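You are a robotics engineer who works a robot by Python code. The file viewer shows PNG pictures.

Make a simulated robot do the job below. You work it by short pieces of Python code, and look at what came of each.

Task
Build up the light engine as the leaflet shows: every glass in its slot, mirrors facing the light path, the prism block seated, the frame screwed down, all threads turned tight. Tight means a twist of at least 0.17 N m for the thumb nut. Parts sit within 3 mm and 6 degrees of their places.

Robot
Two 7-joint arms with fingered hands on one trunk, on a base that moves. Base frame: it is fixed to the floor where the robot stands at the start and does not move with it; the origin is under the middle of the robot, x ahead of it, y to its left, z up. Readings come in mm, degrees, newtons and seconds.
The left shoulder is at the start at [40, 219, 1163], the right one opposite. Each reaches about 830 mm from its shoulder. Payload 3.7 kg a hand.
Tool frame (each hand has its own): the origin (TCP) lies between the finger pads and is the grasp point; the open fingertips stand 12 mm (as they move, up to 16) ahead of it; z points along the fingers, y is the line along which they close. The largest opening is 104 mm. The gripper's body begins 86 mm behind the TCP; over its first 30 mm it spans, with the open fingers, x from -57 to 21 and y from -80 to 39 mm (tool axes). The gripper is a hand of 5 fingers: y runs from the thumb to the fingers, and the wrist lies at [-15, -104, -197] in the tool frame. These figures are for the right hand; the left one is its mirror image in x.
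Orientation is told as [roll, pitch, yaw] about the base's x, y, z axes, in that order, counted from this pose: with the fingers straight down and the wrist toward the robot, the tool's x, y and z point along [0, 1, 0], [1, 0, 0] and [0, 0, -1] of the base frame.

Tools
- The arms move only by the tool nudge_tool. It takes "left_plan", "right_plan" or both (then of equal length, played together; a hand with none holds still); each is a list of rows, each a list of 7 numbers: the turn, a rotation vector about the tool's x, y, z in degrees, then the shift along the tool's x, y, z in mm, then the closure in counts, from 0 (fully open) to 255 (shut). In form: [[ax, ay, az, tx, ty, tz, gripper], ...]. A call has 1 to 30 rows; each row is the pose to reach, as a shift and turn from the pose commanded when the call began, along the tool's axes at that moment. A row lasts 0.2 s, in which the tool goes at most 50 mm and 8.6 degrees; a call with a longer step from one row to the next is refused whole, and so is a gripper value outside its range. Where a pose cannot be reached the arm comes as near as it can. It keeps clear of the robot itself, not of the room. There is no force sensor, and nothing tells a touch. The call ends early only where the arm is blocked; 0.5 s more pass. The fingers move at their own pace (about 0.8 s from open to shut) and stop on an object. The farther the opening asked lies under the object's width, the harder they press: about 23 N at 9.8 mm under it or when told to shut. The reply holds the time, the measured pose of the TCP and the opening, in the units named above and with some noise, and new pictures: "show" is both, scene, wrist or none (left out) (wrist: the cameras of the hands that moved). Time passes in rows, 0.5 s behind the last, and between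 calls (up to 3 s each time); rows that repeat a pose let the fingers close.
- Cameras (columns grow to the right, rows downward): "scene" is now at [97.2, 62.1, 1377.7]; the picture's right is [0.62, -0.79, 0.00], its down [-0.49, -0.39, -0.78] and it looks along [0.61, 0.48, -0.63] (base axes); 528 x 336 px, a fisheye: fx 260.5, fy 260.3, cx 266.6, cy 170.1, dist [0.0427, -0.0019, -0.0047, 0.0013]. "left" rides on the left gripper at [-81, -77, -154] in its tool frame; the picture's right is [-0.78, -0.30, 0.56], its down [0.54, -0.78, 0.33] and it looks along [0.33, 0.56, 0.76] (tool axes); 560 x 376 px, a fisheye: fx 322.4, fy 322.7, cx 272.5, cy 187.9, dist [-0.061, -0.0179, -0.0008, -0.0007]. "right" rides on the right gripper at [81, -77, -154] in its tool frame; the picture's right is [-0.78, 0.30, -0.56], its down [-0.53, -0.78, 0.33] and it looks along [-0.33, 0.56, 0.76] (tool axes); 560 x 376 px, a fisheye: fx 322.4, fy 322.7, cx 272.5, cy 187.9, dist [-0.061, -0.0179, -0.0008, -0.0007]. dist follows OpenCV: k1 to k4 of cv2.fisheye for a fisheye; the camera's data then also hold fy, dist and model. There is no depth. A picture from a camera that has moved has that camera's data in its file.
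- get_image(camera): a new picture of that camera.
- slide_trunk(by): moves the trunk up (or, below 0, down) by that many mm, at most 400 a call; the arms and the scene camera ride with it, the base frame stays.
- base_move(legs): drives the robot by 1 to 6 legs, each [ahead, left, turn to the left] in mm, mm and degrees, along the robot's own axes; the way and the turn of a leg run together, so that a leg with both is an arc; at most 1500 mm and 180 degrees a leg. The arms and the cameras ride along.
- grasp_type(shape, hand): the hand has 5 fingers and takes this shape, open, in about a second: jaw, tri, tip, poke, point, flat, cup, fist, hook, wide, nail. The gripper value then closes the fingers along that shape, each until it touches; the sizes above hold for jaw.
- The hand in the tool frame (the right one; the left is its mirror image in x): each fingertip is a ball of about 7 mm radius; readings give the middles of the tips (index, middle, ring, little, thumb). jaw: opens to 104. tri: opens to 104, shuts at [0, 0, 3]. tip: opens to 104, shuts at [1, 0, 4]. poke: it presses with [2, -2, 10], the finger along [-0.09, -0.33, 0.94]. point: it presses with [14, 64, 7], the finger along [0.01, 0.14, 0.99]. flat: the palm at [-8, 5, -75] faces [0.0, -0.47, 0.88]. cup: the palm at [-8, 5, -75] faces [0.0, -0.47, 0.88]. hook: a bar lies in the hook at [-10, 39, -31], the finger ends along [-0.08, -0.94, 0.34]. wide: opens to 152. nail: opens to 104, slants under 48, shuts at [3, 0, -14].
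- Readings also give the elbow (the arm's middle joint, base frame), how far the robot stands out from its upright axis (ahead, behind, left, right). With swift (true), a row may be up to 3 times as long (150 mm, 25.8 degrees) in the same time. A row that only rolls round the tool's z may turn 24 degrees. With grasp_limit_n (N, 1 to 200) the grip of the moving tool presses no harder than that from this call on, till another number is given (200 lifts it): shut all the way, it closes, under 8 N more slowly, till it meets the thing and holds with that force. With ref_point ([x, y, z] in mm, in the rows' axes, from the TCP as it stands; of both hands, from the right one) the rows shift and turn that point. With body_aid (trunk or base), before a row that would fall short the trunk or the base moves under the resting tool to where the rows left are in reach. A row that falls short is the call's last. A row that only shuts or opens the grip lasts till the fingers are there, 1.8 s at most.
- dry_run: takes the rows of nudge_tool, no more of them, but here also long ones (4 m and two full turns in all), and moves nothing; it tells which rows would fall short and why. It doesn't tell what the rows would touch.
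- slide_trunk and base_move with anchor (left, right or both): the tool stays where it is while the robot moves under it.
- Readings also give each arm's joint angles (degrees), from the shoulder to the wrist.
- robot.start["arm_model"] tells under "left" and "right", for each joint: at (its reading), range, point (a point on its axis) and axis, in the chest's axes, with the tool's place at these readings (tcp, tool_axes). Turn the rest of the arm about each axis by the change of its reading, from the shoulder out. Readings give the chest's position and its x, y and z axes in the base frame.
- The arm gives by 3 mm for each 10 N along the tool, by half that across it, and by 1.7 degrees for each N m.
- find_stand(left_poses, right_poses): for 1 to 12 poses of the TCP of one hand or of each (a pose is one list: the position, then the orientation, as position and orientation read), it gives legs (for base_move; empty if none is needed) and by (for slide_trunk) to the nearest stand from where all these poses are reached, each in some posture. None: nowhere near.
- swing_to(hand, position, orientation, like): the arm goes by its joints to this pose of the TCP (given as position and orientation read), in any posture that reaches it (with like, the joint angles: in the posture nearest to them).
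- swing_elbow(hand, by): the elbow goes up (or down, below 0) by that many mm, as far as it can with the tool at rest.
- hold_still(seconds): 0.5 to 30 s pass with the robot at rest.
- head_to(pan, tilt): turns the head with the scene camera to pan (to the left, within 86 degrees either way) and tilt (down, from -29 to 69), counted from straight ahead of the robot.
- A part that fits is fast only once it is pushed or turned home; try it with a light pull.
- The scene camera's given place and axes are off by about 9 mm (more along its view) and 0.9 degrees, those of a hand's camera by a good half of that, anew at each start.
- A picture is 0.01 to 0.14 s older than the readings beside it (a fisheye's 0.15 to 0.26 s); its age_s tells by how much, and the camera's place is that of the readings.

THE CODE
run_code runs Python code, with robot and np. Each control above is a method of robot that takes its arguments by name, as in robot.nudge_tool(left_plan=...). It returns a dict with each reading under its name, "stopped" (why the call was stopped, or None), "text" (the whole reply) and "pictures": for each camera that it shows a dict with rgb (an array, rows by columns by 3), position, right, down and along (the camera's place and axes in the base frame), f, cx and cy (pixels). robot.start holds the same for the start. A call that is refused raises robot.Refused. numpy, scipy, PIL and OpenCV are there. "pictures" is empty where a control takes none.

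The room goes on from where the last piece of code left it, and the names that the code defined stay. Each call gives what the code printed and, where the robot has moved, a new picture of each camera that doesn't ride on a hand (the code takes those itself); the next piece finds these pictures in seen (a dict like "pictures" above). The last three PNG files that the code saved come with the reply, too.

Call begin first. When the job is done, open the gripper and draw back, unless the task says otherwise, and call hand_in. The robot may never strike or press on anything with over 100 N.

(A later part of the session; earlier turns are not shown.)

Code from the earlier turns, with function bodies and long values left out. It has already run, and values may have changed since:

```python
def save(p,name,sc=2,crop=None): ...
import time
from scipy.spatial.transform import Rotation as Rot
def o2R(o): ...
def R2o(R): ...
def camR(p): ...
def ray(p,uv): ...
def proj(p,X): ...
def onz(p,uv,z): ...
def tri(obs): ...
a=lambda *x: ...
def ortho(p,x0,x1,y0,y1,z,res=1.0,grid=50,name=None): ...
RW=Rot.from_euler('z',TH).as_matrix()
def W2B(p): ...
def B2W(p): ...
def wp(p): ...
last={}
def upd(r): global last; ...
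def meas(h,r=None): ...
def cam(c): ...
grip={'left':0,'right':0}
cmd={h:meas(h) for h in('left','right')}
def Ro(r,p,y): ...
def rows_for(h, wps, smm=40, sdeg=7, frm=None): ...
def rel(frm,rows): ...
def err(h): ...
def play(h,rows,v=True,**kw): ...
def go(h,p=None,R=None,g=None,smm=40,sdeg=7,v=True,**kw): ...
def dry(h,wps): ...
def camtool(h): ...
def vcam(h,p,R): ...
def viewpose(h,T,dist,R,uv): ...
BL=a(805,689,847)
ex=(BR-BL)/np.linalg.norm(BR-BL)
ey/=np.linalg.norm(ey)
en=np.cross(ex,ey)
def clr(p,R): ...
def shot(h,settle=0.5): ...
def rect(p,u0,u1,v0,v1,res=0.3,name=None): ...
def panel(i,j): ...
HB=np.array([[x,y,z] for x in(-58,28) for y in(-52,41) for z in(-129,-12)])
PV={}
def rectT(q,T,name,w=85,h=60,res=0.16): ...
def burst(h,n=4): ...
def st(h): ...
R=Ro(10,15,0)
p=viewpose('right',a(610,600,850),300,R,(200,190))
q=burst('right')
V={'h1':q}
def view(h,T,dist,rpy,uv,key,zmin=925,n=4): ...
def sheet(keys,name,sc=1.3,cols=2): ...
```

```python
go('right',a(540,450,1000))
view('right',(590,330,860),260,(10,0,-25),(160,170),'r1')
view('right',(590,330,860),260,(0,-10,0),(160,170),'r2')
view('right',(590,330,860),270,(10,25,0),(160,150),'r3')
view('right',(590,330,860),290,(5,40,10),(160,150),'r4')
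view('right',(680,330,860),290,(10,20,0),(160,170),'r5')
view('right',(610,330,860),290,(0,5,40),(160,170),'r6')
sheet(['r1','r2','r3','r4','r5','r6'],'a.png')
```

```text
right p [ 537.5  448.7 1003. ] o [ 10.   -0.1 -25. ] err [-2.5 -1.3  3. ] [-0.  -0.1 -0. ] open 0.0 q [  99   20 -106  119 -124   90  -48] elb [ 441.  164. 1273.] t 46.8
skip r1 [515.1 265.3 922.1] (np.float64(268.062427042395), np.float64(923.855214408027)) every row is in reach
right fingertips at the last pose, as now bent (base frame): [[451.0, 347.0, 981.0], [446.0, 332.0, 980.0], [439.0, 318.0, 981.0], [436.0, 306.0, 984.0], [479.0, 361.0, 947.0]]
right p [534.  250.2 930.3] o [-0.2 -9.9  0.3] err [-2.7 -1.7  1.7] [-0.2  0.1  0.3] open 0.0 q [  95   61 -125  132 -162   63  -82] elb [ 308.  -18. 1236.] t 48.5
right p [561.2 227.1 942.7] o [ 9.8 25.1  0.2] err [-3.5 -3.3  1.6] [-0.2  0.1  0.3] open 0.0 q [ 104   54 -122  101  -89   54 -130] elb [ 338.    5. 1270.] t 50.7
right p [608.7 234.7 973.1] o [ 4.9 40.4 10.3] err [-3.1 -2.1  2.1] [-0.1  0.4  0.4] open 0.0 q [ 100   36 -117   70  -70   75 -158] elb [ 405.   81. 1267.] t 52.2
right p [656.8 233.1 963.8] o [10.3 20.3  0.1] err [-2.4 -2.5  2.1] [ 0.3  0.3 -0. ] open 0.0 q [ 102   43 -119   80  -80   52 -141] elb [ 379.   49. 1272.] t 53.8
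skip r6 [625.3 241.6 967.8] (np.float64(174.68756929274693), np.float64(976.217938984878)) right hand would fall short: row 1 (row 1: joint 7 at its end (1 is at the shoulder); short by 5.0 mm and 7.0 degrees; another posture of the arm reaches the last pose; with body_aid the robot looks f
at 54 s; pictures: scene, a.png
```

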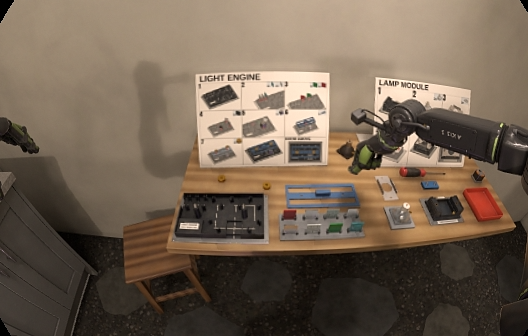

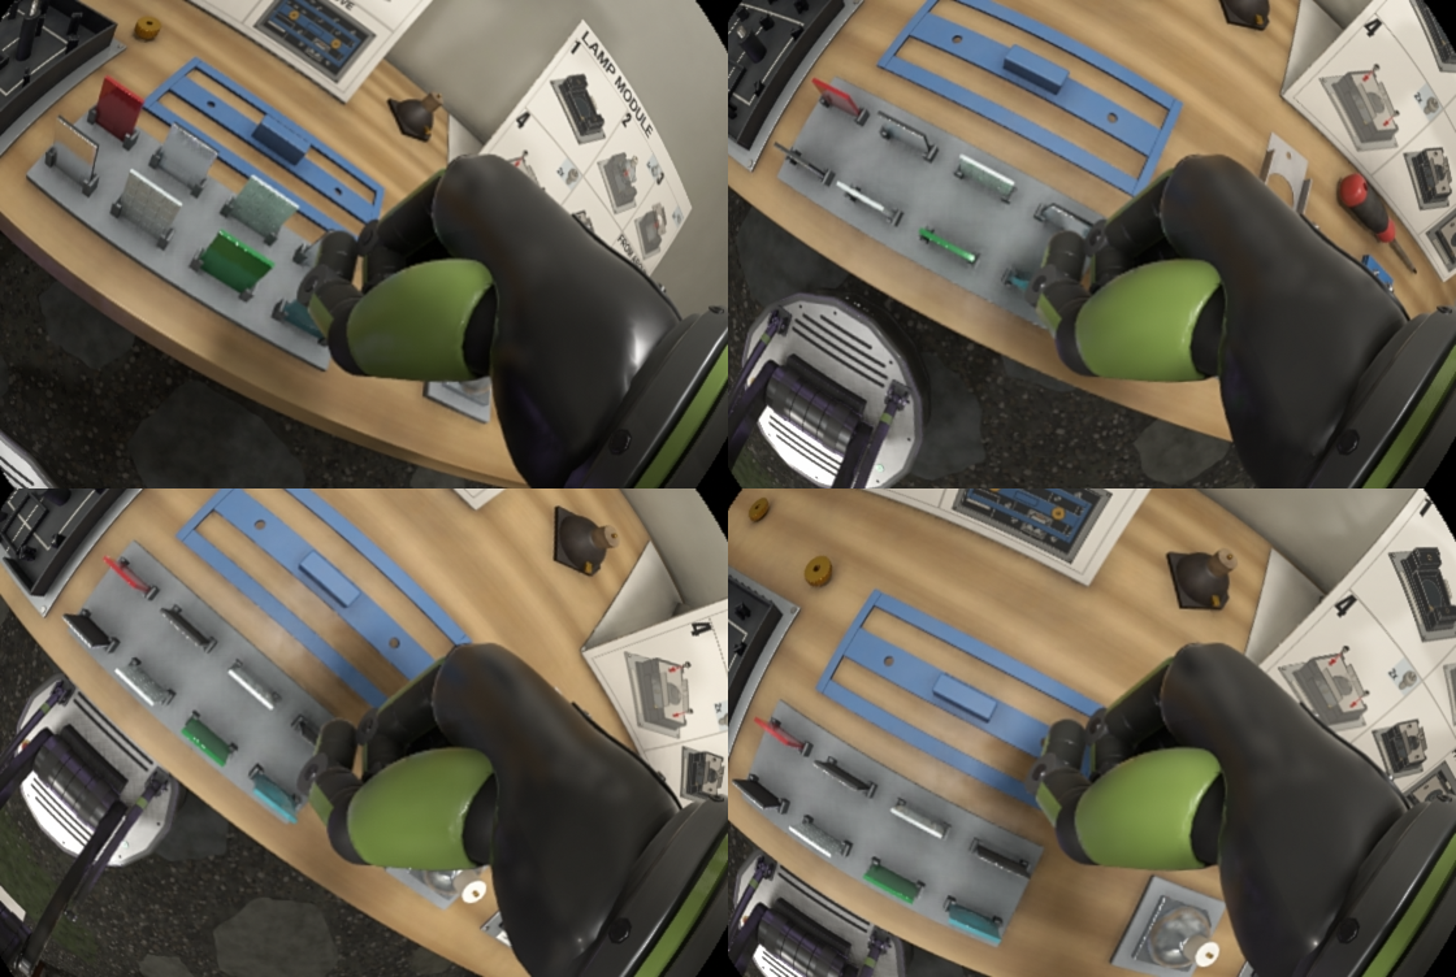

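```python
from scipy.ndimage import map_coordinates, gaussian_filter
from scipy.optimize import least_squares
CAL={'right':np.zeros(6),'left':np.zeros(6),'scene':np.zeros(6)}
def corr(q,d=None,e=None):
    d=CAL[q.get('h','scene')] if d is None else d
    if e is not None: d=d+e
    M=camR(q); U,_,Vt=np.linalg.svd(M); M=U@Vt
    o=dict(q); o['position']=q['position']+M@d[:3]; M=M@Rot.from_rotvec(d[3:],degrees=True).as_matrix()
    o['right'],o['down'],o['along']=M.T; return o
ims=[np.array(ortho(V[k],520,710,460,750,850,0.45,grid=20)) for k in['h1','h2','h3','h4','h6','h7']]
sheet(ims,'a.png',1)
```

```text
at 54 s; pictures: a.png
```

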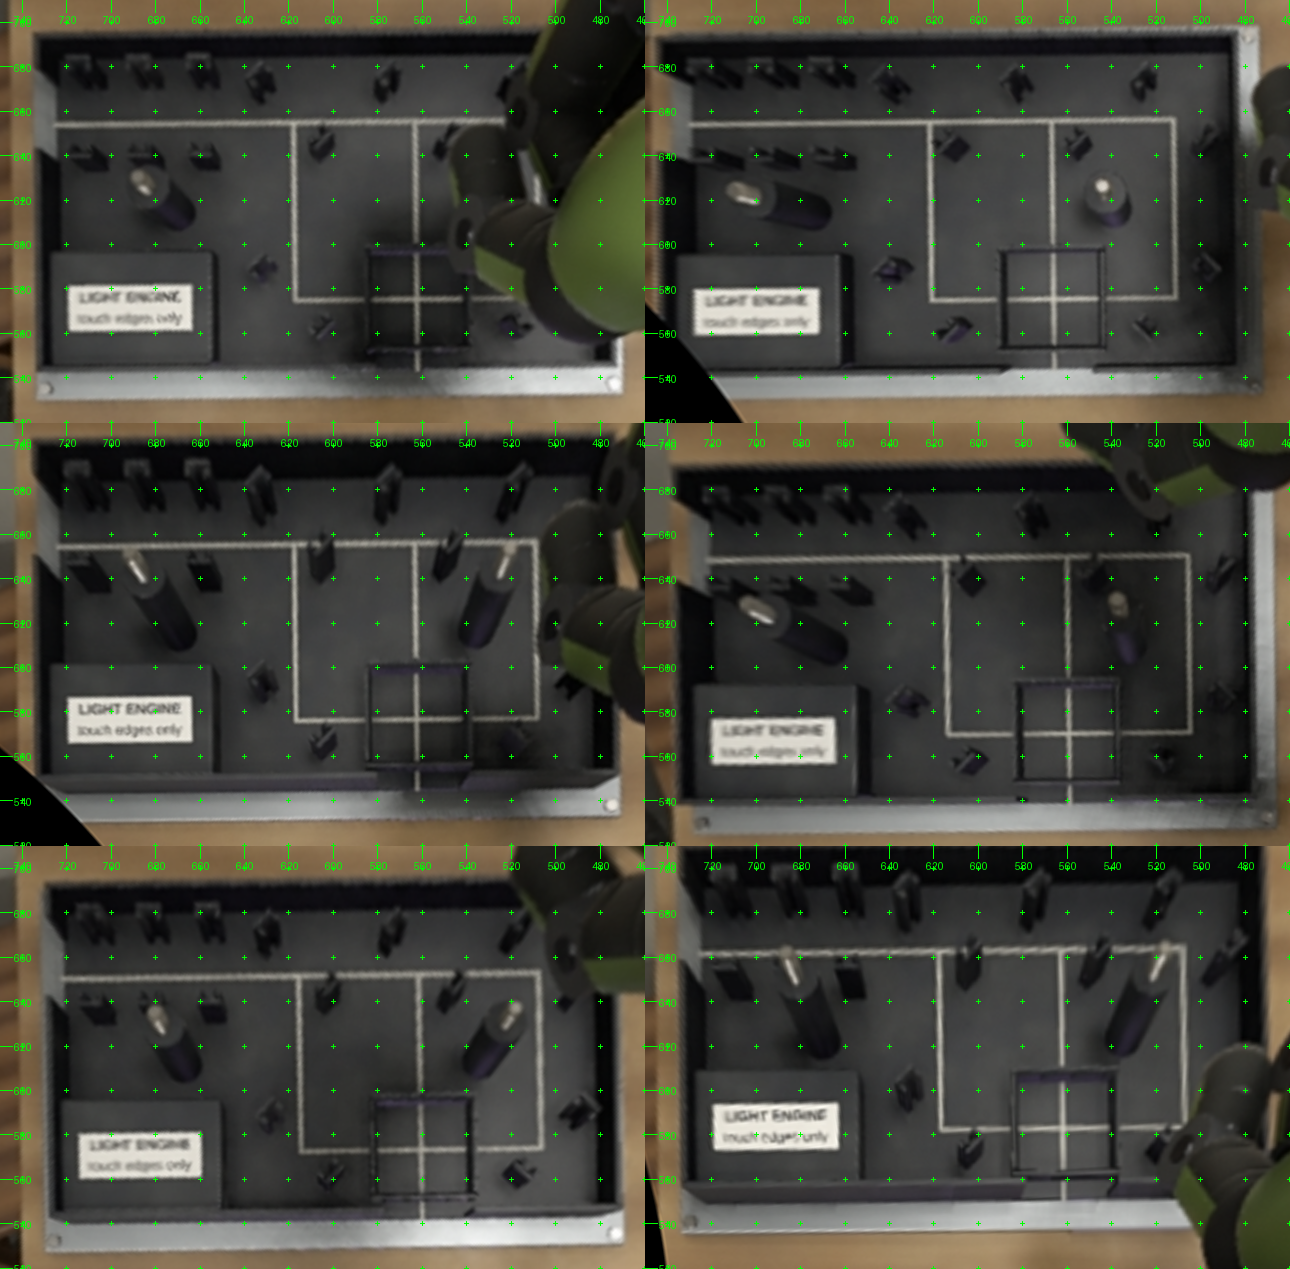

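```python
def gray(q): return q['rgb'].astype(np.float32).mean(2)
def samp(g,uv): return map_coordinates(g,[uv[...,1],uv[...,0]],order=3,mode='nearest')
def inimg(uv,m=4): return (uv[...,0]>m)&(uv[...,0]<559-m)&(uv[...,1]>m)&(uv[...,1]<375-m)
# planar line models: list of (axis, value, lo, hi): coordinate[axis]==value
HL=[(0,0,-52,52),(0,80,-52,158),(1,-55,3,77),(1,0,-28,77),(1,55,3,77)]
def Hfr(hp): return np.array(hp[:3]),Rot.from_euler('z',hp[3],degrees=True).as_matrix()
def linepts(LS,step=3):
    P=[];N=[];I=[]
    for i,(ax,v,lo,hi) in enumerate(LS):
        for t in np.arange(lo,hi,step):
            P.append([v,t,0] if ax==0 else [t,v,0]); N.append([1,0,0] if ax==0 else [0,1,0]); I.append(i)
    return np.array(P,float),np.array(N,float),np.array(I)
def ridges(q,qc,O,M,LS,sign=1,search=10,thr=18,w=2.2,step=3):
    g=gray(q)*sign; P,N,I=linepts(LS,step)
    gs=gaussian_filter(g,0.5)
    def val(X): return map_coordinates(gs,proj(qc,O+X@M.T)[...,::-1].transpose(-1,*range(X.ndim-1)),order=1,mode='nearest')
    def score(X,N):
        c=val(X); return np.minimum(c-val(X+w*N),c-val(X-w*N))
    sh=np.zeros(3)
    if search:
        best=-1e9
        ds=np.arange(-search,search+.1,0.75)
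        for dx in ds:
            for dy in ds:
                d=a(dx,dy,0); s_=np.clip(score(P+d,N),0,2*thr).sum()
                if s_>best: best=s_; sh=d
    ts=np.arange(-2,2.01,0.1)
    X=P[:,None]+sh+ts[None,:,None]*N[:,None]; NN=np.broadcast_to(N[:,None],X.shape)
    f=lambda X: samp(gs,proj(qc,O+X@M.T))
    c=f(X); l=f(X+w*NN); r_=f(X-w*NN); s_=c-(l+r_)/2
    k=s_.argmax(1); ii=np.arange(len(P)); pk=s_[ii,k]
    ok=(k>1)&(k<len(ts)-2)&(pk>thr)&(np.abs(l-r_)[ii,k]<0.45*pk)
    uv=proj(qc,O+X[ii,k]@M.T); ok&=inimg(uv)
    return uv[ok],I[ok],sh
HP=a(576,562,850,0.7)
OBS={}
for k in ['h1','h2','h3','h4','h6','h7']:
    uv,I,sh=ridges(V[k],V[k],*Hfr(HP),HL); OBS[k]=(uv,I); print(k,len(uv),sh)
ML=np.array([ex,ey,en]).T
ims=[]
for k in [(1,1),(2,1)]: ims.append(np.array(rect(PV[k],0,420,0,300,0.6)))
for k in ['h4','h6']: ims.append(np.array(rect(V[k],0,420,0,300,0.6)))
sheet(ims,'a.png',1)
```

```text
h1 153 [-0.2  0.5  0. ]
h2 184 [-0.2  4.2  0. ]
h3 167 [0.5 0.5 0. ]
h4 182 [-5.5 -2.5  0. ]
h6 178 [-3.2 -1.8  0. ]
h7 169 [ 7.2 -0.2  0. ]
at 54 s; pictures: a.png
```

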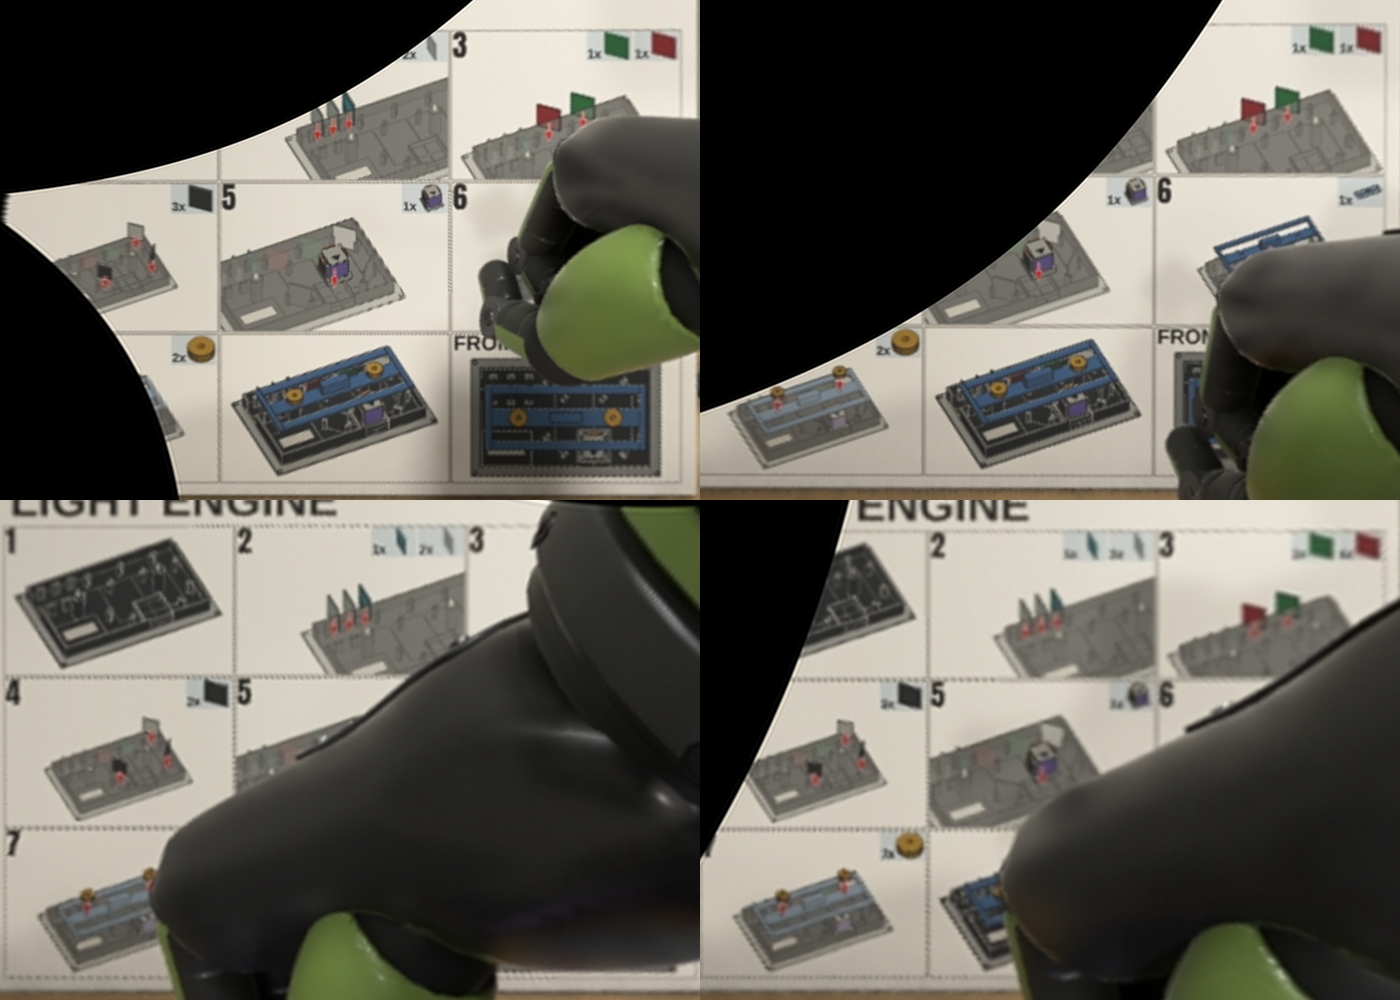

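```python
for k,q in PV.items(): V['p%d%d'%k]=q
LL=[(0,u,18,278) for u in(135,273)]+[(1,v,2,405) for v in(13,103,193,283)]
def Lfr(lp): return BL+lp[:3],ML@Rot.from_rotvec(lp[3:6],degrees=True).as_matrix()
LP=np.zeros(6)
LOBS={}
for k,q in V.items():
    uv,I,sh=ridges(q,q,*Lfr(LP),LL,sign=-1,thr=10,w=2.2,step=6,search=9)
    if len(uv)>35: LOBS[k]=(uv,I)
    print(k,len(uv),sh)
def planeres(qc,O,M,uv,ax,val):
    d=ray(qc,uv)@M; c=(qc['position']-O)@M; t=-c[2]/d[:,2]; X=c+d*t[:,None]
    e=X[np.arange(len(uv)),ax]-val
    # to pixels
    N=np.zeros_like(X); N[np.arange(len(uv)),ax]=1; T=N[:,[1,0,2]]
    u0=proj(qc,O+X@M.T); un=proj(qc,O+(X+N)@M.T)-u0; ut=proj(qc,O+(X+T)@M.T)-u0
    sc=np.abs(un[:,0]*ut[:,1]-un[:,1]*ut[:,0])/np.linalg.norm(ut,axis=1)
    return e*sc
def fit(hands=('right',),sp=0.35,sr=0.1):
    keys=sorted(set(OBS)|set(LOBS)); nh=len(hands)
    hax=np.array([l[0] for l in HL]); lax=np.array([l[0] for l in LL])
    def unpack(x):
        i=0; cal={}
        for h in hands: cal[h]=x[i:i+6]; i+=6
        hp=x[i:i+4]; i+=4; hv=np.array([0,x[i],x[i+1],0,x[i+2]]); i+=3
        lp=x[i:i+6]; i+=6; lv=np.array([135,x[i],13,*x[i+1:i+4]]); i+=4
        return cal,hp,hv,lp,lv,x[i:].reshape(-1,6)
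    def res(x):
        cal,hp,hv,lp,lv,E=unpack(x); out=[]
        for j,k in enumerate(keys):
            qc=corr(V[k],cal[V[k]['h']],E[j])
            if k in OBS: uv,I=OBS[k]; out.append(planeres(qc,*Hfr(hp),uv,hax[I],hv[I])/0.35)
            if k in LOBS: uv,I=LOBS[k]; out.append(planeres(qc,*Lfr(lp),uv,lax[I],lv[I])/0.45)
        out=np.concatenate(out); out=np.sign(out)*np.sqrt(np.log1p(out**2))
        return np.concatenate([out,(E/a(sp,sp,sp,sr,sr,sr)).ravel()])
    x0=np.concatenate([*[CAL[h] for h in hands],HP,[80,-55,55],LP,[273,103,193,283],np.zeros(6*len(keys))])
    s=least_squares(res,x0,x_scale='jac',max_nfev=25)
    cov=np.linalg.inv(s.jac.T@s.jac); sd=np.sqrt(np.diag(cov))
    return unpack(s.x),unpack(sd),keys,s
t0=time.time()
(cal,hp,hv,lp,lv,E),sd,keys,s_=fit()
np.set_printoptions(precision=2)
print(cal,sd[0]); print(hp,sd[1],hv,lp,lv); 
for k,e in zip(keys,E): print(k,e)
print(np.median(np.abs(s_.fun)),time.time()-t0)
```

```text
h1 100 [0.8 5.2 0. ]
h2 93 [-1.5  6.   0. ]
h3 44 [-0.8 -7.5  0. ]
h4 108 [5.2 0.8 0. ]
h6 116 [1.5 0.  0. ]
h7 16 [-2.2 -1.5  0. ]
r2 0 [ 7.5 -6.8  0. ]
r3 0 [-9.  -0.8  0. ]
r4 0 [ 2.2 -5.2  0. ]
r5 0 [ 9.  -4.5  0. ]
p00 133 [ 1.5 -3.8  0. ]
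p01 136 [-1.5 -3.8  0. ]
p02 57 [-4.5 -3.8  0. ]
p12 72 [-6.8 -3.8  0. ]
p11 151 [-3.8 -2.2  0. ]
p10 169 [2.2 0.  0. ]
p20 105 [2.2 0.8 0. ]
p21 107 [-0.8  2.2  0. ]
p22 79 [-5.2 -0.8  0. ]
{'right': array([ 7.36,  0.9 ,  9.12, -0.14, -0.07,  0.09])} {'right': array([0.43, 0.44, 0.64, 0.07, 0.05, 0.05])}
[579.31 554.8  857.83   0.52] [0.54 0.48 0.83 0.05] [  0.    76.22 -52.18   0.    52.14] [ 3.77 -9.2   3.23  0.12 -0.25 -0.11] [135.   269.7   13.   100.31 188.26 275.84]
h1 [ 0.55 -0.42  0.71  0.03  0.04 -0.04]
h2 [-0.15  0.39  0.08 -0.09  0.08 -0.05]
h3 [ 0.22 -0.14 -0.91  0.1   0.08  0.02]
h4 [ 0.17  0.15  0.36 -0.01 -0.04  0.01]
h6 [-0.28  0.31 -0.38 -0.08  0.09  0.12]
h7 [-0.34  0.01  0.06 -0.04 -0.07 -0.02]
p00 [ 0.12 -0.37  0.71  0.03  0.03  0.06]
p01 [-0.24 -0.   -0.26 -0.06 -0.05  0.11]
p02 [-0.09  0.15 -0.76 -0.03 -0.13 -0.02]
p10 [-0.25  0.25  0.29 -0.01 -0.12 -0.05]
p11 [ 0.87 -0.05  0.14 -0.01  0.1   0.08]
p12 [ 0.23 -0.47  0.26  0.16  0.08  0.07]
p20 [-0.1  -0.12 -0.1   0.01 -0.   -0.05]
p21 [-0.6   0.51 -0.31 -0.1  -0.1  -0.15]
p22 [-0.12 -0.17  0.11  0.08 -0.   -0.08]
0.15365864939499857 27.107333660125732
at 54 s; pictures: none, as the robot has not moved
```

```python
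CAL['right']=cal['right'].copy(); HP=hp.copy(); LP=lp.copy()
HL=[(0,0,-49,49),(0,76,-49,150),(1,-52,3,73),(1,0,-26,73),(1,52,3,73)]
LL=[(0,u,18,270) for u in(135,269.7)]+[(1,v,2,400) for v in(13,100.4,188.2,275.8)]
AM=robot.start['arm_model']
def rodr(ax,t):
    K=np.array([[0,-ax[2],ax[1]],[ax[2],0,-ax[0]],[-ax[1],ax[0],0]]); return np.eye(3)+np.sin(t)*K+(1-np.cos(t))*K@K
def chest(r=None):
    r=r or last
    return B2W(r['chest position']),RW.T@np.array(r['chest axes']).T
def fk(h,q,ch=None):
    m=AM[h]; c,Rc=ch or chest(); R=Rc.copy(); t=c.copy(); pts=[];axs=[]
    for i in range(7):
        P=np.array(m['point'][i]); ax=np.array(m['axis'][i]); ax=ax/np.linalg.norm(ax)
        pts.append(R@P+t); axs.append(R@ax)
        Ri=rodr(ax,np.radians(q[i]-m['at'][i])); t=t+R@(P-Ri@P); R=R@Ri
    return R@np.array(m['tcp'])+t,R@np.array(m['tool_axes']).T,np.array(pts),np.array(axs)
def ik(h,p,R,q0,ch=None,it=80,mar=3):
    lim=np.array(AM[h]['range']); q=np.array(q0,float); lo=lim[:,0]+mar; hi=lim[:,1]-mar; mid=lim.mean(1); hw=(lim[:,1]-lim[:,0])/2
    for k in range(it):
        pp,RR,pts,axs=fk(h,q,ch); e=np.r_[(p-pp)/300,Rot.from_matrix(R@RR.T).as_rotvec()]
        J=np.vstack([np.cross(axs,pp-pts).T/300,axs.T])
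        Ji=J.T@np.linalg.inv(J@J.T+1e-3*np.eye(6))
        z=(q-mid)/hw; g=-0.3*z**7
        dq=Ji@e+((np.eye(7)-np.linalg.pinv(J)@J)@g if k<it-15 else 0)
        n=np.abs(dq).max(); dq*=min(1,0.3/(n+1e-9)); q=np.clip(q+np.degrees(dq),lo,hi)
    pp,RR,pts,axs=fk(h,q,ch)
    ok=np.linalg.norm(p-pp)<1.5 and Rot.from_matrix(R@RR.T).magnitude()<0.01
    return ok,q,pts
print(fk('right',last['right_joint angles'])[0],meas('right')[0],chest()[0])
seeds={'right':[[90,20,-100,90,-120,70,-100],[90,20,-100,90,60,-70,80]],'left':[[90,20,100,90,120,-70,100],[90,20,100,90,-60,70,-80]]}
print(fk('left',seeds['left'][0])[0],R2o(fk('left',seeds['left'][0])[1]),fk('right',seeds['right'][0])[0],R2o(fk('right',seeds['right'][0])[1]))
def scan(h,p,ch=None,pitch=0):
    for si,s0 in enumerate(seeds[h]):
        out=[]
        for y in range(-180,180,15):
            ok,q,pts=ik(h,a(*p),Rot.from_euler('z',y,degrees=True).as_matrix()@Ro(0,pitch,0),s0,ch,it=50)
            if ok and np.sign(q[5])==np.sign(s0[5]): out.append(y)
        print(h,p,si,out)
for h in('right','left'):
    for p in[(565,245,885),(605,410,885),(655,700,890),(655,555,890),(579,503,890)]: scan(h,p)
```

```text
[657.08 230.75 964.87] [657.14 232.4  962.4 ] [ 100.89  471.49 1231.  ]
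[ 188.49 1162.77 1316.36] [125.11 -63.79  52.02] [643.63 446.8  969.89] [ 2.45  6.52 -1.02]
right (565, 245, 885) 0 [-180, -165, -150, -135, -120, -105, -90, -75, -60, -45, -30, -15, 0, 15, 30]
right (565, 245, 885) 1 [-105, -90, -75, -60, -45, -30, -15, 0, 15, 30, 45, 60, 75, 90, 105, 120, 135, 150, 165]
right (605, 410, 885) 0 [-150, -135, -120, -105, -90, -75, -60, -45, -30, -15, 0, 15, 30, 45]
right (605, 410, 885) 1 [-120, -105, -90, -75, -60, -45, -30, -15, 0, 15, 30, 45, 60, 75, 90, 105, 120, 135, 150, 165]
right (655, 700, 890) 0 []
right (655, 700, 890) 1 []
right (655, 555, 890) 0 [-45, -30, -15, 0, 15, 30, 45]
right (655, 555, 890) 1 [-45, -30, -15, 0, 15, 30, 45, 60, 75, 90, 105]
right (579, 503, 890) 0 [-90, -75, -60, -45, -30, -15, 0, 15, 30, 45, 60]
right (579, 503, 890) 1 [-90, -75, -60, -45, -30, -15, 0, 15, 30, 45, 60, 75, 90, 105, 120, 135, 150, 165]
left (565, 245, 885) 0 []
left (565, 245, 885) 1 []
left (605, 410, 885) 0 []
left (605, 410, 885) 1 []
left (655, 700, 890) 0 []
left (655, 700, 890) 1 [-120, -105, -90, -75, 135]
left (655, 555, 890) 0 []
left (655, 555, 890) 1 [-120]
left (579, 503, 890) 0 []
left (579, 503, 890) 1 []
at 54 s; pictures: none, as the robot has not moved
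```

```python
import itertools
qr=np.array([90,20,-100,90,-120,70,-100.]); ch0=(np.zeros(3),np.eye(3))
pr,Rr_,_,_=fk('right',qr,ch0); Mi=np.diag([1,-1,1.])
res_=[]
for sg in itertools.product([1,-1],repeat=4):
    ql=qr*a(1,1,sg[0],1,sg[1],sg[2],sg[3]); pl,Rl,_,_=fk('left',ql,ch0)
    res_.append((np.linalg.norm(pl-Mi@pr)+100*np.linalg.norm(Rl-Mi@Rr_@np.diag([-1,1,1])),sg))
print(sorted(res_)[:3])
sg=sorted(res_)[0][1]; SG=a(1,1,sg[0],1,sg[1],sg[2],sg[3])
seeds['left']=[list(np.array(s)*SG) for s in seeds['right']]
def scan(h,p,ch=None,pitch=0):
    for si,s0 in enumerate(seeds[h]):
        out=''
        for y in range(-180,180,15):
            ok,q,pts=ik(h,a(*p),Rot.from_euler('z',y,degrees=True).as_matrix()@Ro(0,pitch,0),s0,ch,it=45)
            out+=('|' if y%90==0 else '')+('#' if ok and np.sign(q[5])==np.sign(s0[5]) else '.')
        print(h[0],p,si,out)
for c in [(170,560,1231)]:
    print(c)
    for h in('right','left'):
        for p in[(565,245,885),(605,410,885),(655,700,890),(655,555,890),(579,503,890)]: scan(h,p,(a(*c),np.eye(3)))
```

```text
[(np.float64(4.74806845820545), (1, 1, 1, 1)), (np.float64(351.8546994977735), (1, 1, 1, -1)), (np.float64(363.6738819682205), (1, -1, -1, -1))]
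(170, 560, 1231)
r (565, 245, 885) 0 |######|######|###...|......
r (565, 245, 885) 1 |.....#|######|######|######
r (605, 410, 885) 0 |######|######|####..|......
r (605, 410, 885) 1 |......|######|######|######
r (655, 700, 890) 0 |......|.....#|#####.|......
r (655, 700, 890) 1 |......|....##|######|###...
r (655, 555, 890) 0 |....##|######|#####.|......
r (655, 555, 890) 1 |.....#|######|######|######
r (579, 503, 890) 0 |######|######|#####.|......
r (579, 503, 890) 1 |......|.#####|######|######
l (565, 245, 885) 0 |......|......|......|......
l (565, 245, 885) 1 |......|......|......|......
l (605, 410, 885) 0 |......|..####|##....|......
l (605, 410, 885) 1 |...###|######|###...|......
l (655, 700, 890) 0 |#.....|...###|######|######
l (655, 700, 890) 1 |.#####|######|######|##....
l (655, 555, 890) 0 |......|..####|######|###...
l (655, 555, 890) 1 |.#####|######|######|###...
l (579, 503, 890) 0 |#.....|.#####|######|######
l (579, 503, 890) 1 |.#####|######|######|......
at 54 s; pictures: none, as the robot has not moved
```

```python
go('right',a(520,230,1060),Ro(0,0,0))
def sync():
    upd(robot.hold_still(seconds=0.5))
    for h in('left','right'): cmd[h]=meas(h)
r=upd(robot.base_move(legs=[[70,85,-0.2]])); print(r['stopped'],r['robot x, y, heading'],r['stands out']); sync()
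print(chest())
def swing(h,p,R,like=None):
    kw={} if like is None else {'like':[float(x) for x in like]}
    r=upd(robot.swing_to(hand=h,position=[float(x) for x in W2B(p)],orientation=[float(x) for x in R2o(RW@R)],**kw))
    cmd[h]=(np.array(p,float),R.copy()); print(r['stopped']); st(h)
ok,q,pts=ik('right',a(560,330,1080),Ro(0,0,30),seeds['right'][1]); print(ok,q,pts[3])
```

```text
right p [ 518.01  226.55 1060.2 ] o [-0.1 -0.1  0.2] err [-1.99 -3.45  0.2 ] [-0.1 -0.1  0.2] open 0.0 q [ 125   68 -122  134 -116   67 -108] elb [ 257.  -35. 1299.] t 55.9
None [63.6, 574.7, 10.1] [463.0, 293.0, 600.0, 574.0]
(array([ 167.45,  556.24, 1228.5 ]), array([[ 1., -0.,  0.],
       [ 0.,  1.,  0.],
       [-0., -0.,  1.]]))
True [ 92.89  75.75 -81.97 132.32  80.19 -64.81  29.98] [ 303.15   31.93 1236.08]
at 58 s; pictures: scene
```

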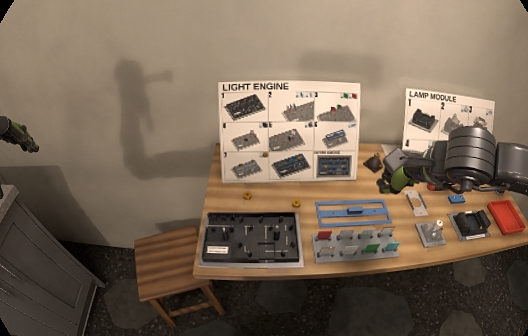

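```python
swing('right',a(560,330,1080),Ro(0,0,30),q)
upd(robot.grasp_type(shape='tip',hand='right')); print(last['right_fingertips'],last['right_opening']); grip['right']=0
q=shot('right'); save(q,'a.png',2)
```

```text
None
right p [ 559.67  330.51 1079.5 ] o [ 0.  -0.2 29.9] err [-0.33  0.51 -0.5 ] [ 0.1  -0.17 -0.1 ] open 0.0 q [ 95  76 -83 132  81 -65  30] elb [ 301.   31. 1232.] t 63.7
[[0.6, 55.2, 4.6], [-8.6, -3.9, -48.1], [-25.2, -9.4, -56.8], [-36.4, -9.9, -62.7], [3.1, -54.9, 2.8]] 94.4
at 65 s; pictures: scene, a.png
```

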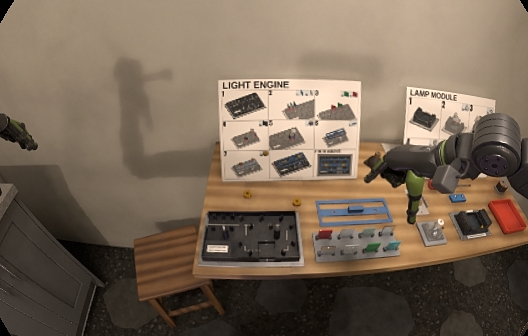

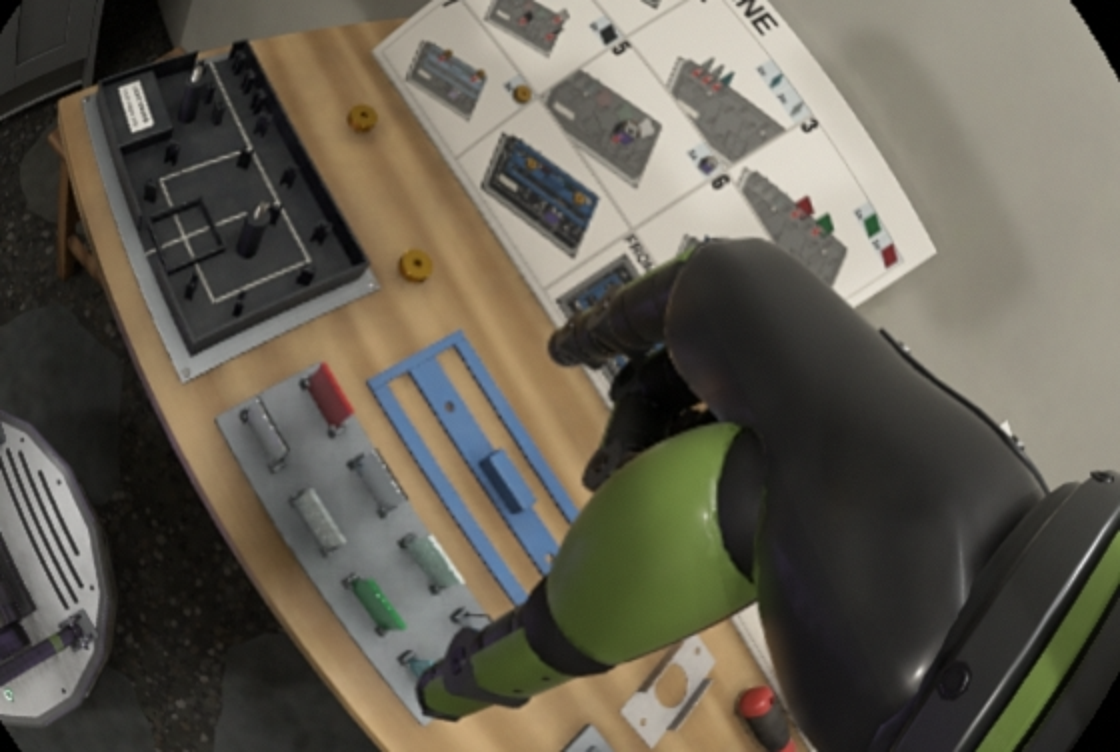

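```python
TIP={}
for g in [60,100,120,140,160,180,200,230,255]:
    go('right',g=g,v=False); upd(robot.hold_still(seconds=0.5)); TIP[g]=np.array(last['right_fingertips']); print(g,last['right_opening'],TIP[g][0],TIP[g][4],TIP[g][1])
go('right',g=140)
upd(robot.grasp_type(shape='fist',hand='left'))
for si in(0,1):
    print(ik('left',a(560,720,1060),Ro(0,0,-20),seeds['left'][si])[:2])
print(dry('left',[(a(560,720,1060),Ro(0,0,-20))]))
```

```text
60 79.2 [ 0.6 47.3  4.1] [ -0.3 -47.8   2.6] [ -8.5  -4.1 -47.6]
100 62.8 [-0.6 37.7  4.1] [  0.7 -38.8   3.1] [ -8.5  -4.1 -47.6]
120 54.2 [ 0.1 33.8  3.9] [ -0.1 -34.5   3.7] [ -8.5  -4.1 -47.6]
140 45.8 [ 0.3 29.4  4. ] [ -0.5 -30.7   3.2] [ -8.5  -4.1 -47.6]
160 37.7 [ 0.6 26.7  3.9] [  0.3 -27.3   3.3] [ -8.5  -4.1 -47.6]
180 28.9 [-0.5 21.6  4.4] [  0.5 -23.    3.1] [ -9.2  -4.3 -47.4]
200 19.2 [-0.5 18.1  3.7] [ -0.1 -19.3   3.4] [ -9.   -4.3 -47.1]
230 8.8 [ 1.2 12.4  3.6] [ -0.1 -13.3   2.5] [ -9.   -4.3 -47.1]
255 0.0 [2.2 3.4 4.1] [-2.  -4.   2.4] [ -8.6  -3.7 -54.7]
right p [ 559.67  330.51 1079.4 ] o [ 0.  -0.2 29.9] err [-0.33  0.51 -0.6 ] [ 0.1  -0.17 -0.1 ] open 46.5 q [ 95  76 -83 132  81 -65  30] elb [ 301.   31. 1232.] t 83.1
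(True, array([  98.51,   62.85,  -91.52,  136.56, -113.91,   70.23, -121.06]))
(True, array([ 93.6 ,  62.79, -85.99, 136.6 ,  65.7 , -72.45,  57.94]))
every row is in reach
left fingertips at the last pose, as now bent (base frame): [[416.0, 803.0, 1119.0], [416.0, 818.0, 1117.0], [415.0, 834.0, 1119.0], [417.0, 846.0, 1123.0], [439.0, 784.0, 1082.0]]
at 85 s; pictures: scene
```

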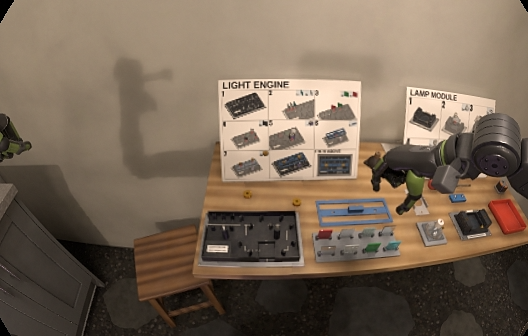

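```python
go('right',a(560,250,1060),Ro(0,0,60))
grip['left']=0
swing('left',a(560,760,1080),Ro(0,0,-20),[93.6,62.8,-86,136.6,65.7,-72.5,58])
view('left',(615,590,858),300,(-10,15,0),(395,190),'l1')
view('left',(615,590,858),280,(0,0,0),(385,170),'l2')
view('left',(615,590,858),300,(0,5,-45),(385,170),'l3')
view('left',(615,590,858),300,(-10,10,-85),(385,170),'l4')
view('left',(615,590,858),330,(10,10,-20),(385,170),'l5')
view('left',(615,590,858),300,(-10,0,25),(385,170),'l6')
sheet(['l%d'%i for i in range(1,7)],'a.png')
```

```text
right p [ 560.6   249.27 1060.8 ] o [ 0.1 -0.1 60.2] err [ 0.6  -0.73  0.8 ] [0.14 0.04 0.2 ] open 46.4 q [ 89  84 -82 114 112 -64 -33] elb [ 261.   22. 1222.] t 86.2
None
left p [ 560.35  759.47 1079.4 ] o [  0.1   0.  -20. ] err [ 0.35 -0.53 -0.6 ] [ 0.09 -0.03 -0.  ] open 95.9 q [ 90  71 -78 136  72 -73  48] elb [ 329. 1068. 1237.] t 91.3
left p [598.27 683.36 972.5 ] o [-10.   15.2   0.1] err [-0.86 -0.62  1.37] [-0.   0.2  0.1] open 95.9 q [ 80  49 -87 119  64 -74  77] elb [ 425. 1004. 1194.] t 93.1
left p [562.07 666.3  953.8 ] o [ 0.2 -0.1  0.1] err [ 1.01 -0.21  2.47] [ 0.2 -0.1  0.1] open 95.9 q [ 77  43 -95 134  37 -89  94] elb [ 449.  972. 1172.] t 94.7
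left p [631.59 681.63 974.2 ] o [ -0.3   5.  -45. ] err [0.4  0.13 0.05] [-0.21  0.21  0.03] open 95.9 q [ 86  50 -94 112  74 -54  22] elb [ 424. 1001. 1216.] t 97.2
left p [705.65 642.6  962.  ] o [-10.2  10.1 -84.9] err [ 0.7  -0.96 -1.66] [0.08 0.2  0.13] open 95.9 q [ 82  24 -86  62 110 -75 -47] elb [ 501.  887. 1192.] t 99.4
left p [ 584.    653.21 1017.2 ] o [ 10.2   9.9 -19.9] err [-1.28 -1.41 -0.62] [ 0.15 -0.16  0.07] open 95.9 q [ 100   37 -101  124   65  -79   67] elb [ 468.  952. 1273.] t 102.9
left p [518.98 649.26 953.2 ] o [-9.9  0.1 25. ] err [ 1.07  0.51 -0.96] [ 0.05  0.13 -0.  ] open 95.9 q [  83   33 -104  140   39 -103  136] elb [ 483.  929. 1187.] t 106.1
at 107 s; pictures: scene, a.png
```

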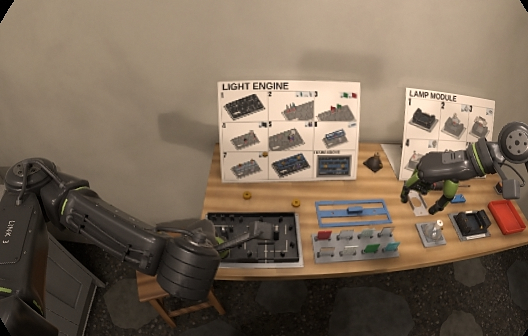

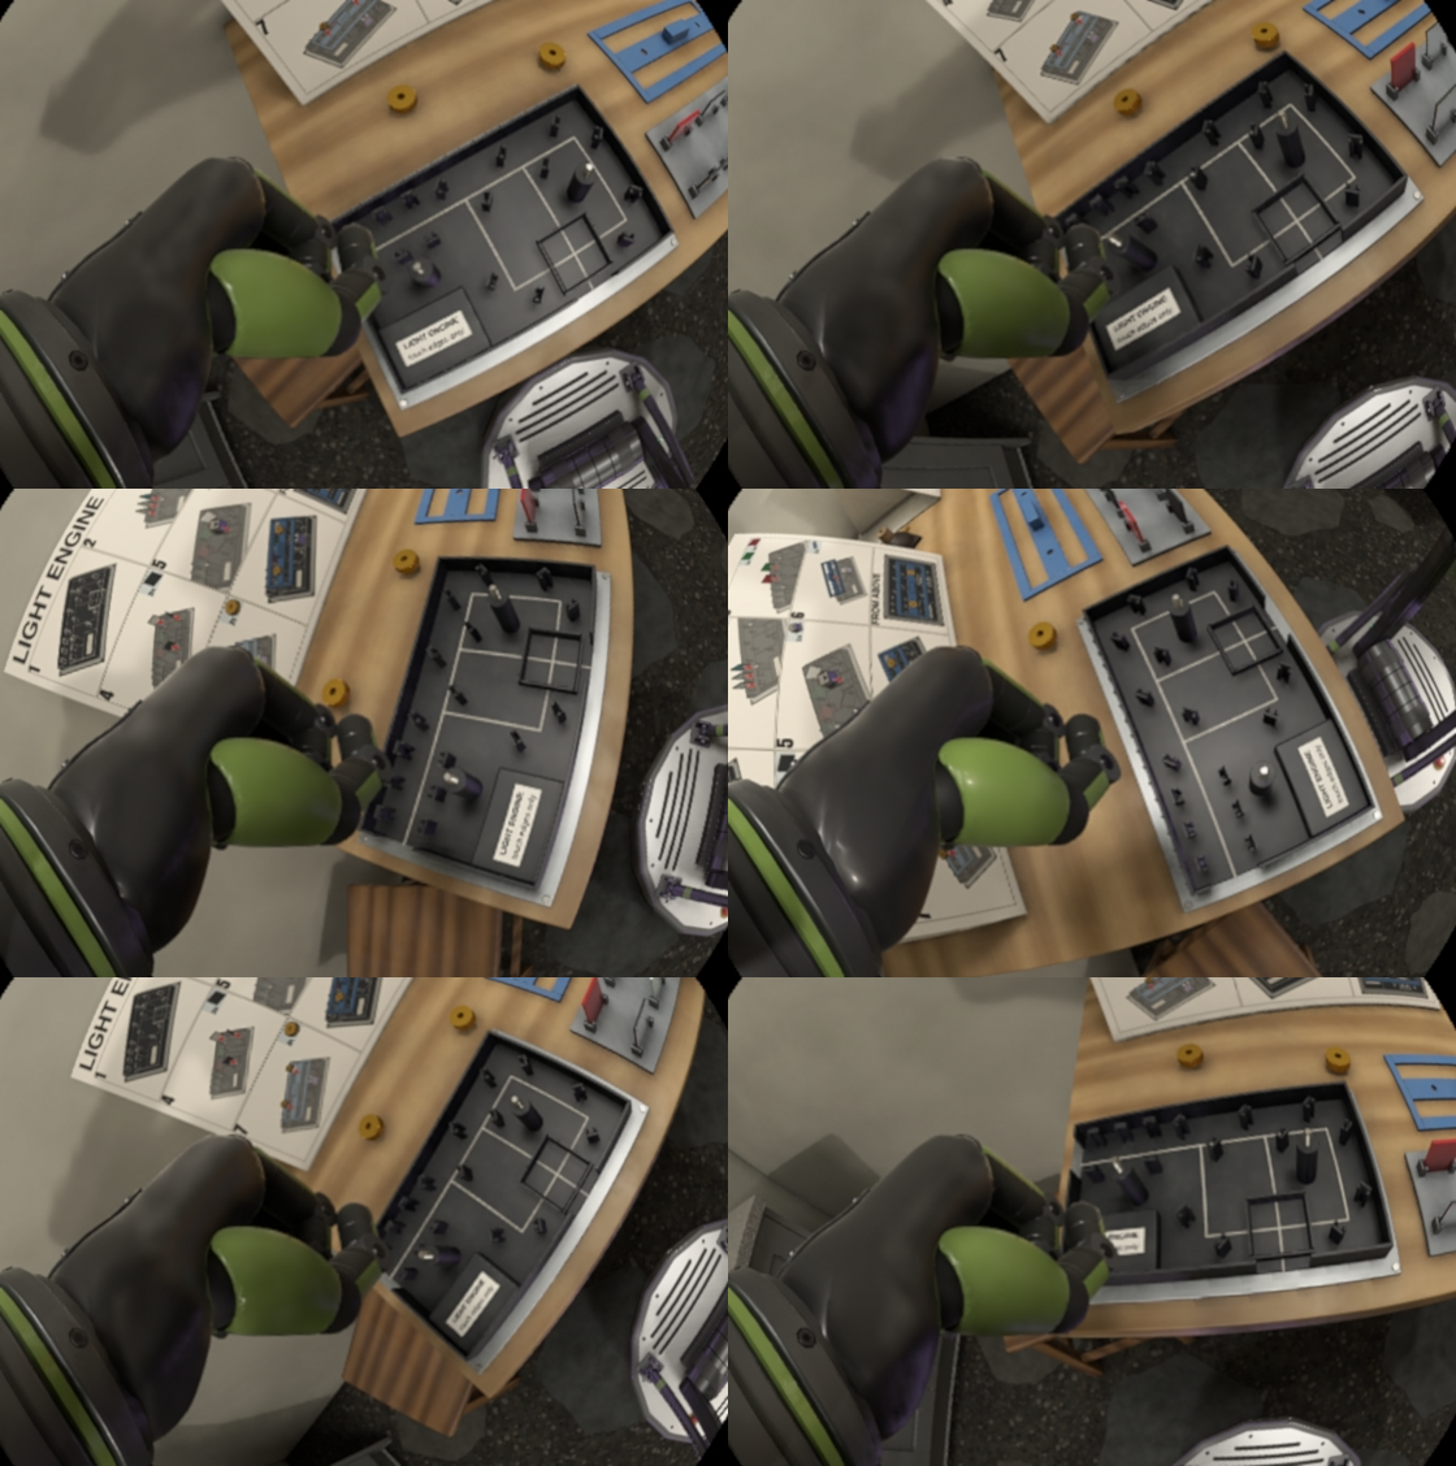

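```python
go('left',a(540,850,1050),Ro(0,0,-20))
HB=np.array([[x,y,z] for x in(-58,28) for y in(-52,50) for z in(-129,11)])
go('right',a(620,400,1020),Ro(0,0,90))
view('right',(615,560,858),290,(0,0,90),(170,200),'g1')
view('right',(615,560,858),290,(0,0,125),(170,200),'g2')
view('right',(615,590,858),290,(10,10,70),(170,200),'g3')
view('right',(615,590,858),280,(0,0,45),(170,200),'g4')
view('right',(615,600,858),280,(0,0,0),(170,200),'g5')
view('right',(615,560,858),300,(0,0,-45),(170,200),'g6')
sheet(['g%d'%i for i in range(1,7)],'a.png')
```

```text
!! STOP None (array([ -17.48, -170.29,  -81.2 ]), array([-8.46, -0.35, 37.7 ])) time: 107.5
left_position: [393.9, 761.5, 968.8]
left_orientation: [-8.3, -0.5, 28.0]
left_opening: 95.9
left_shape: fist
left_fingertips: [[-5.8, -4.5, -57.6], [8.6, -6.7, -58.4], [25.4, -10.5, -63.2], [37.2, -9.7, -66.6], [-20.0, 18.0, -20.0]]
left_joint angles: [86.8, 42.7, -105.0, 144.1, 38.7, -
left p [522.52 679.71 968.8 ] o [-8.3 -0.5 17.8] err [0. 0. 0.] [0. 0. 0.] open 95.9 q [  87   43 -105  144   39  -96  124] elb [ 453.  975. 1207.] t 107.5
right p [ 621.    399.14 1020.5 ] o [ 0.1  0.  90.1] err [ 1.   -0.86  0.5 ] [-0.   0.1  0.1] open 46.4 q [ 82  52 -82  98 113 -67 -49] elb [ 415.   99. 1207.] t 109.6
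right p [671.14 521.39 967.1 ] o [ 0.1  0.1 90.1] err [ 0.61 -0.59 -0.85] [-0.1  0.1  0.1] open 46.4 q [ 80  29 -85  82 106 -60 -45] elb [ 485.  200. 1179.] t 111.3
right p [683.83 561.99 967.1 ] o [  0.2  -0.2 125. ] err [ 1.53  1.28 -0.85] [0.05 0.28 0.  ] open 46.4 q [ 81   9 -82  51 116 -85 -86] elb [ 519.  305. 1177.] t 113.7
right p [678.39 545.89 961.8 ] o [ 9.9 10.1 69.7] err [1.01 0.21 0.06] [-0.13 -0.06 -0.28] open 46.4 q [ 85  21 -93  75 104 -61 -17] elb [ 510.  240. 1197.] t 116.4
right p [631.64 526.06 958.2 ] o [-0.1  0.1 45.2] err [ 0.75  0.02 -0.64] [-0.14 -0.    0.2 ] open 46.4 q [  88   35 -102  111   59  -48   43] elb [ 475.  169. 1216.] t 118.8
right p [580.53 542.98 959.5 ] o [-0.1  0.  -0.2] err [-0.48 -0.55  0.66] [-0.1  0.  -0.2] open 46.4 q [ 84  21 -98 121  43 -92 102] elb [ 506.  238. 1195.] t 121.3
right p [547.21 550.91 974.9 ] o [  0.   -0.2 -45. ] err [ 0.54 -0.22 -2.15] [-0.14 -0.14  0.  ] open 46.4 q [  92    4 -103  111   70 -110  151] elb [ 523.  335. 1242.] t 124.3
at 125 s; pictures: scene, a.png
```

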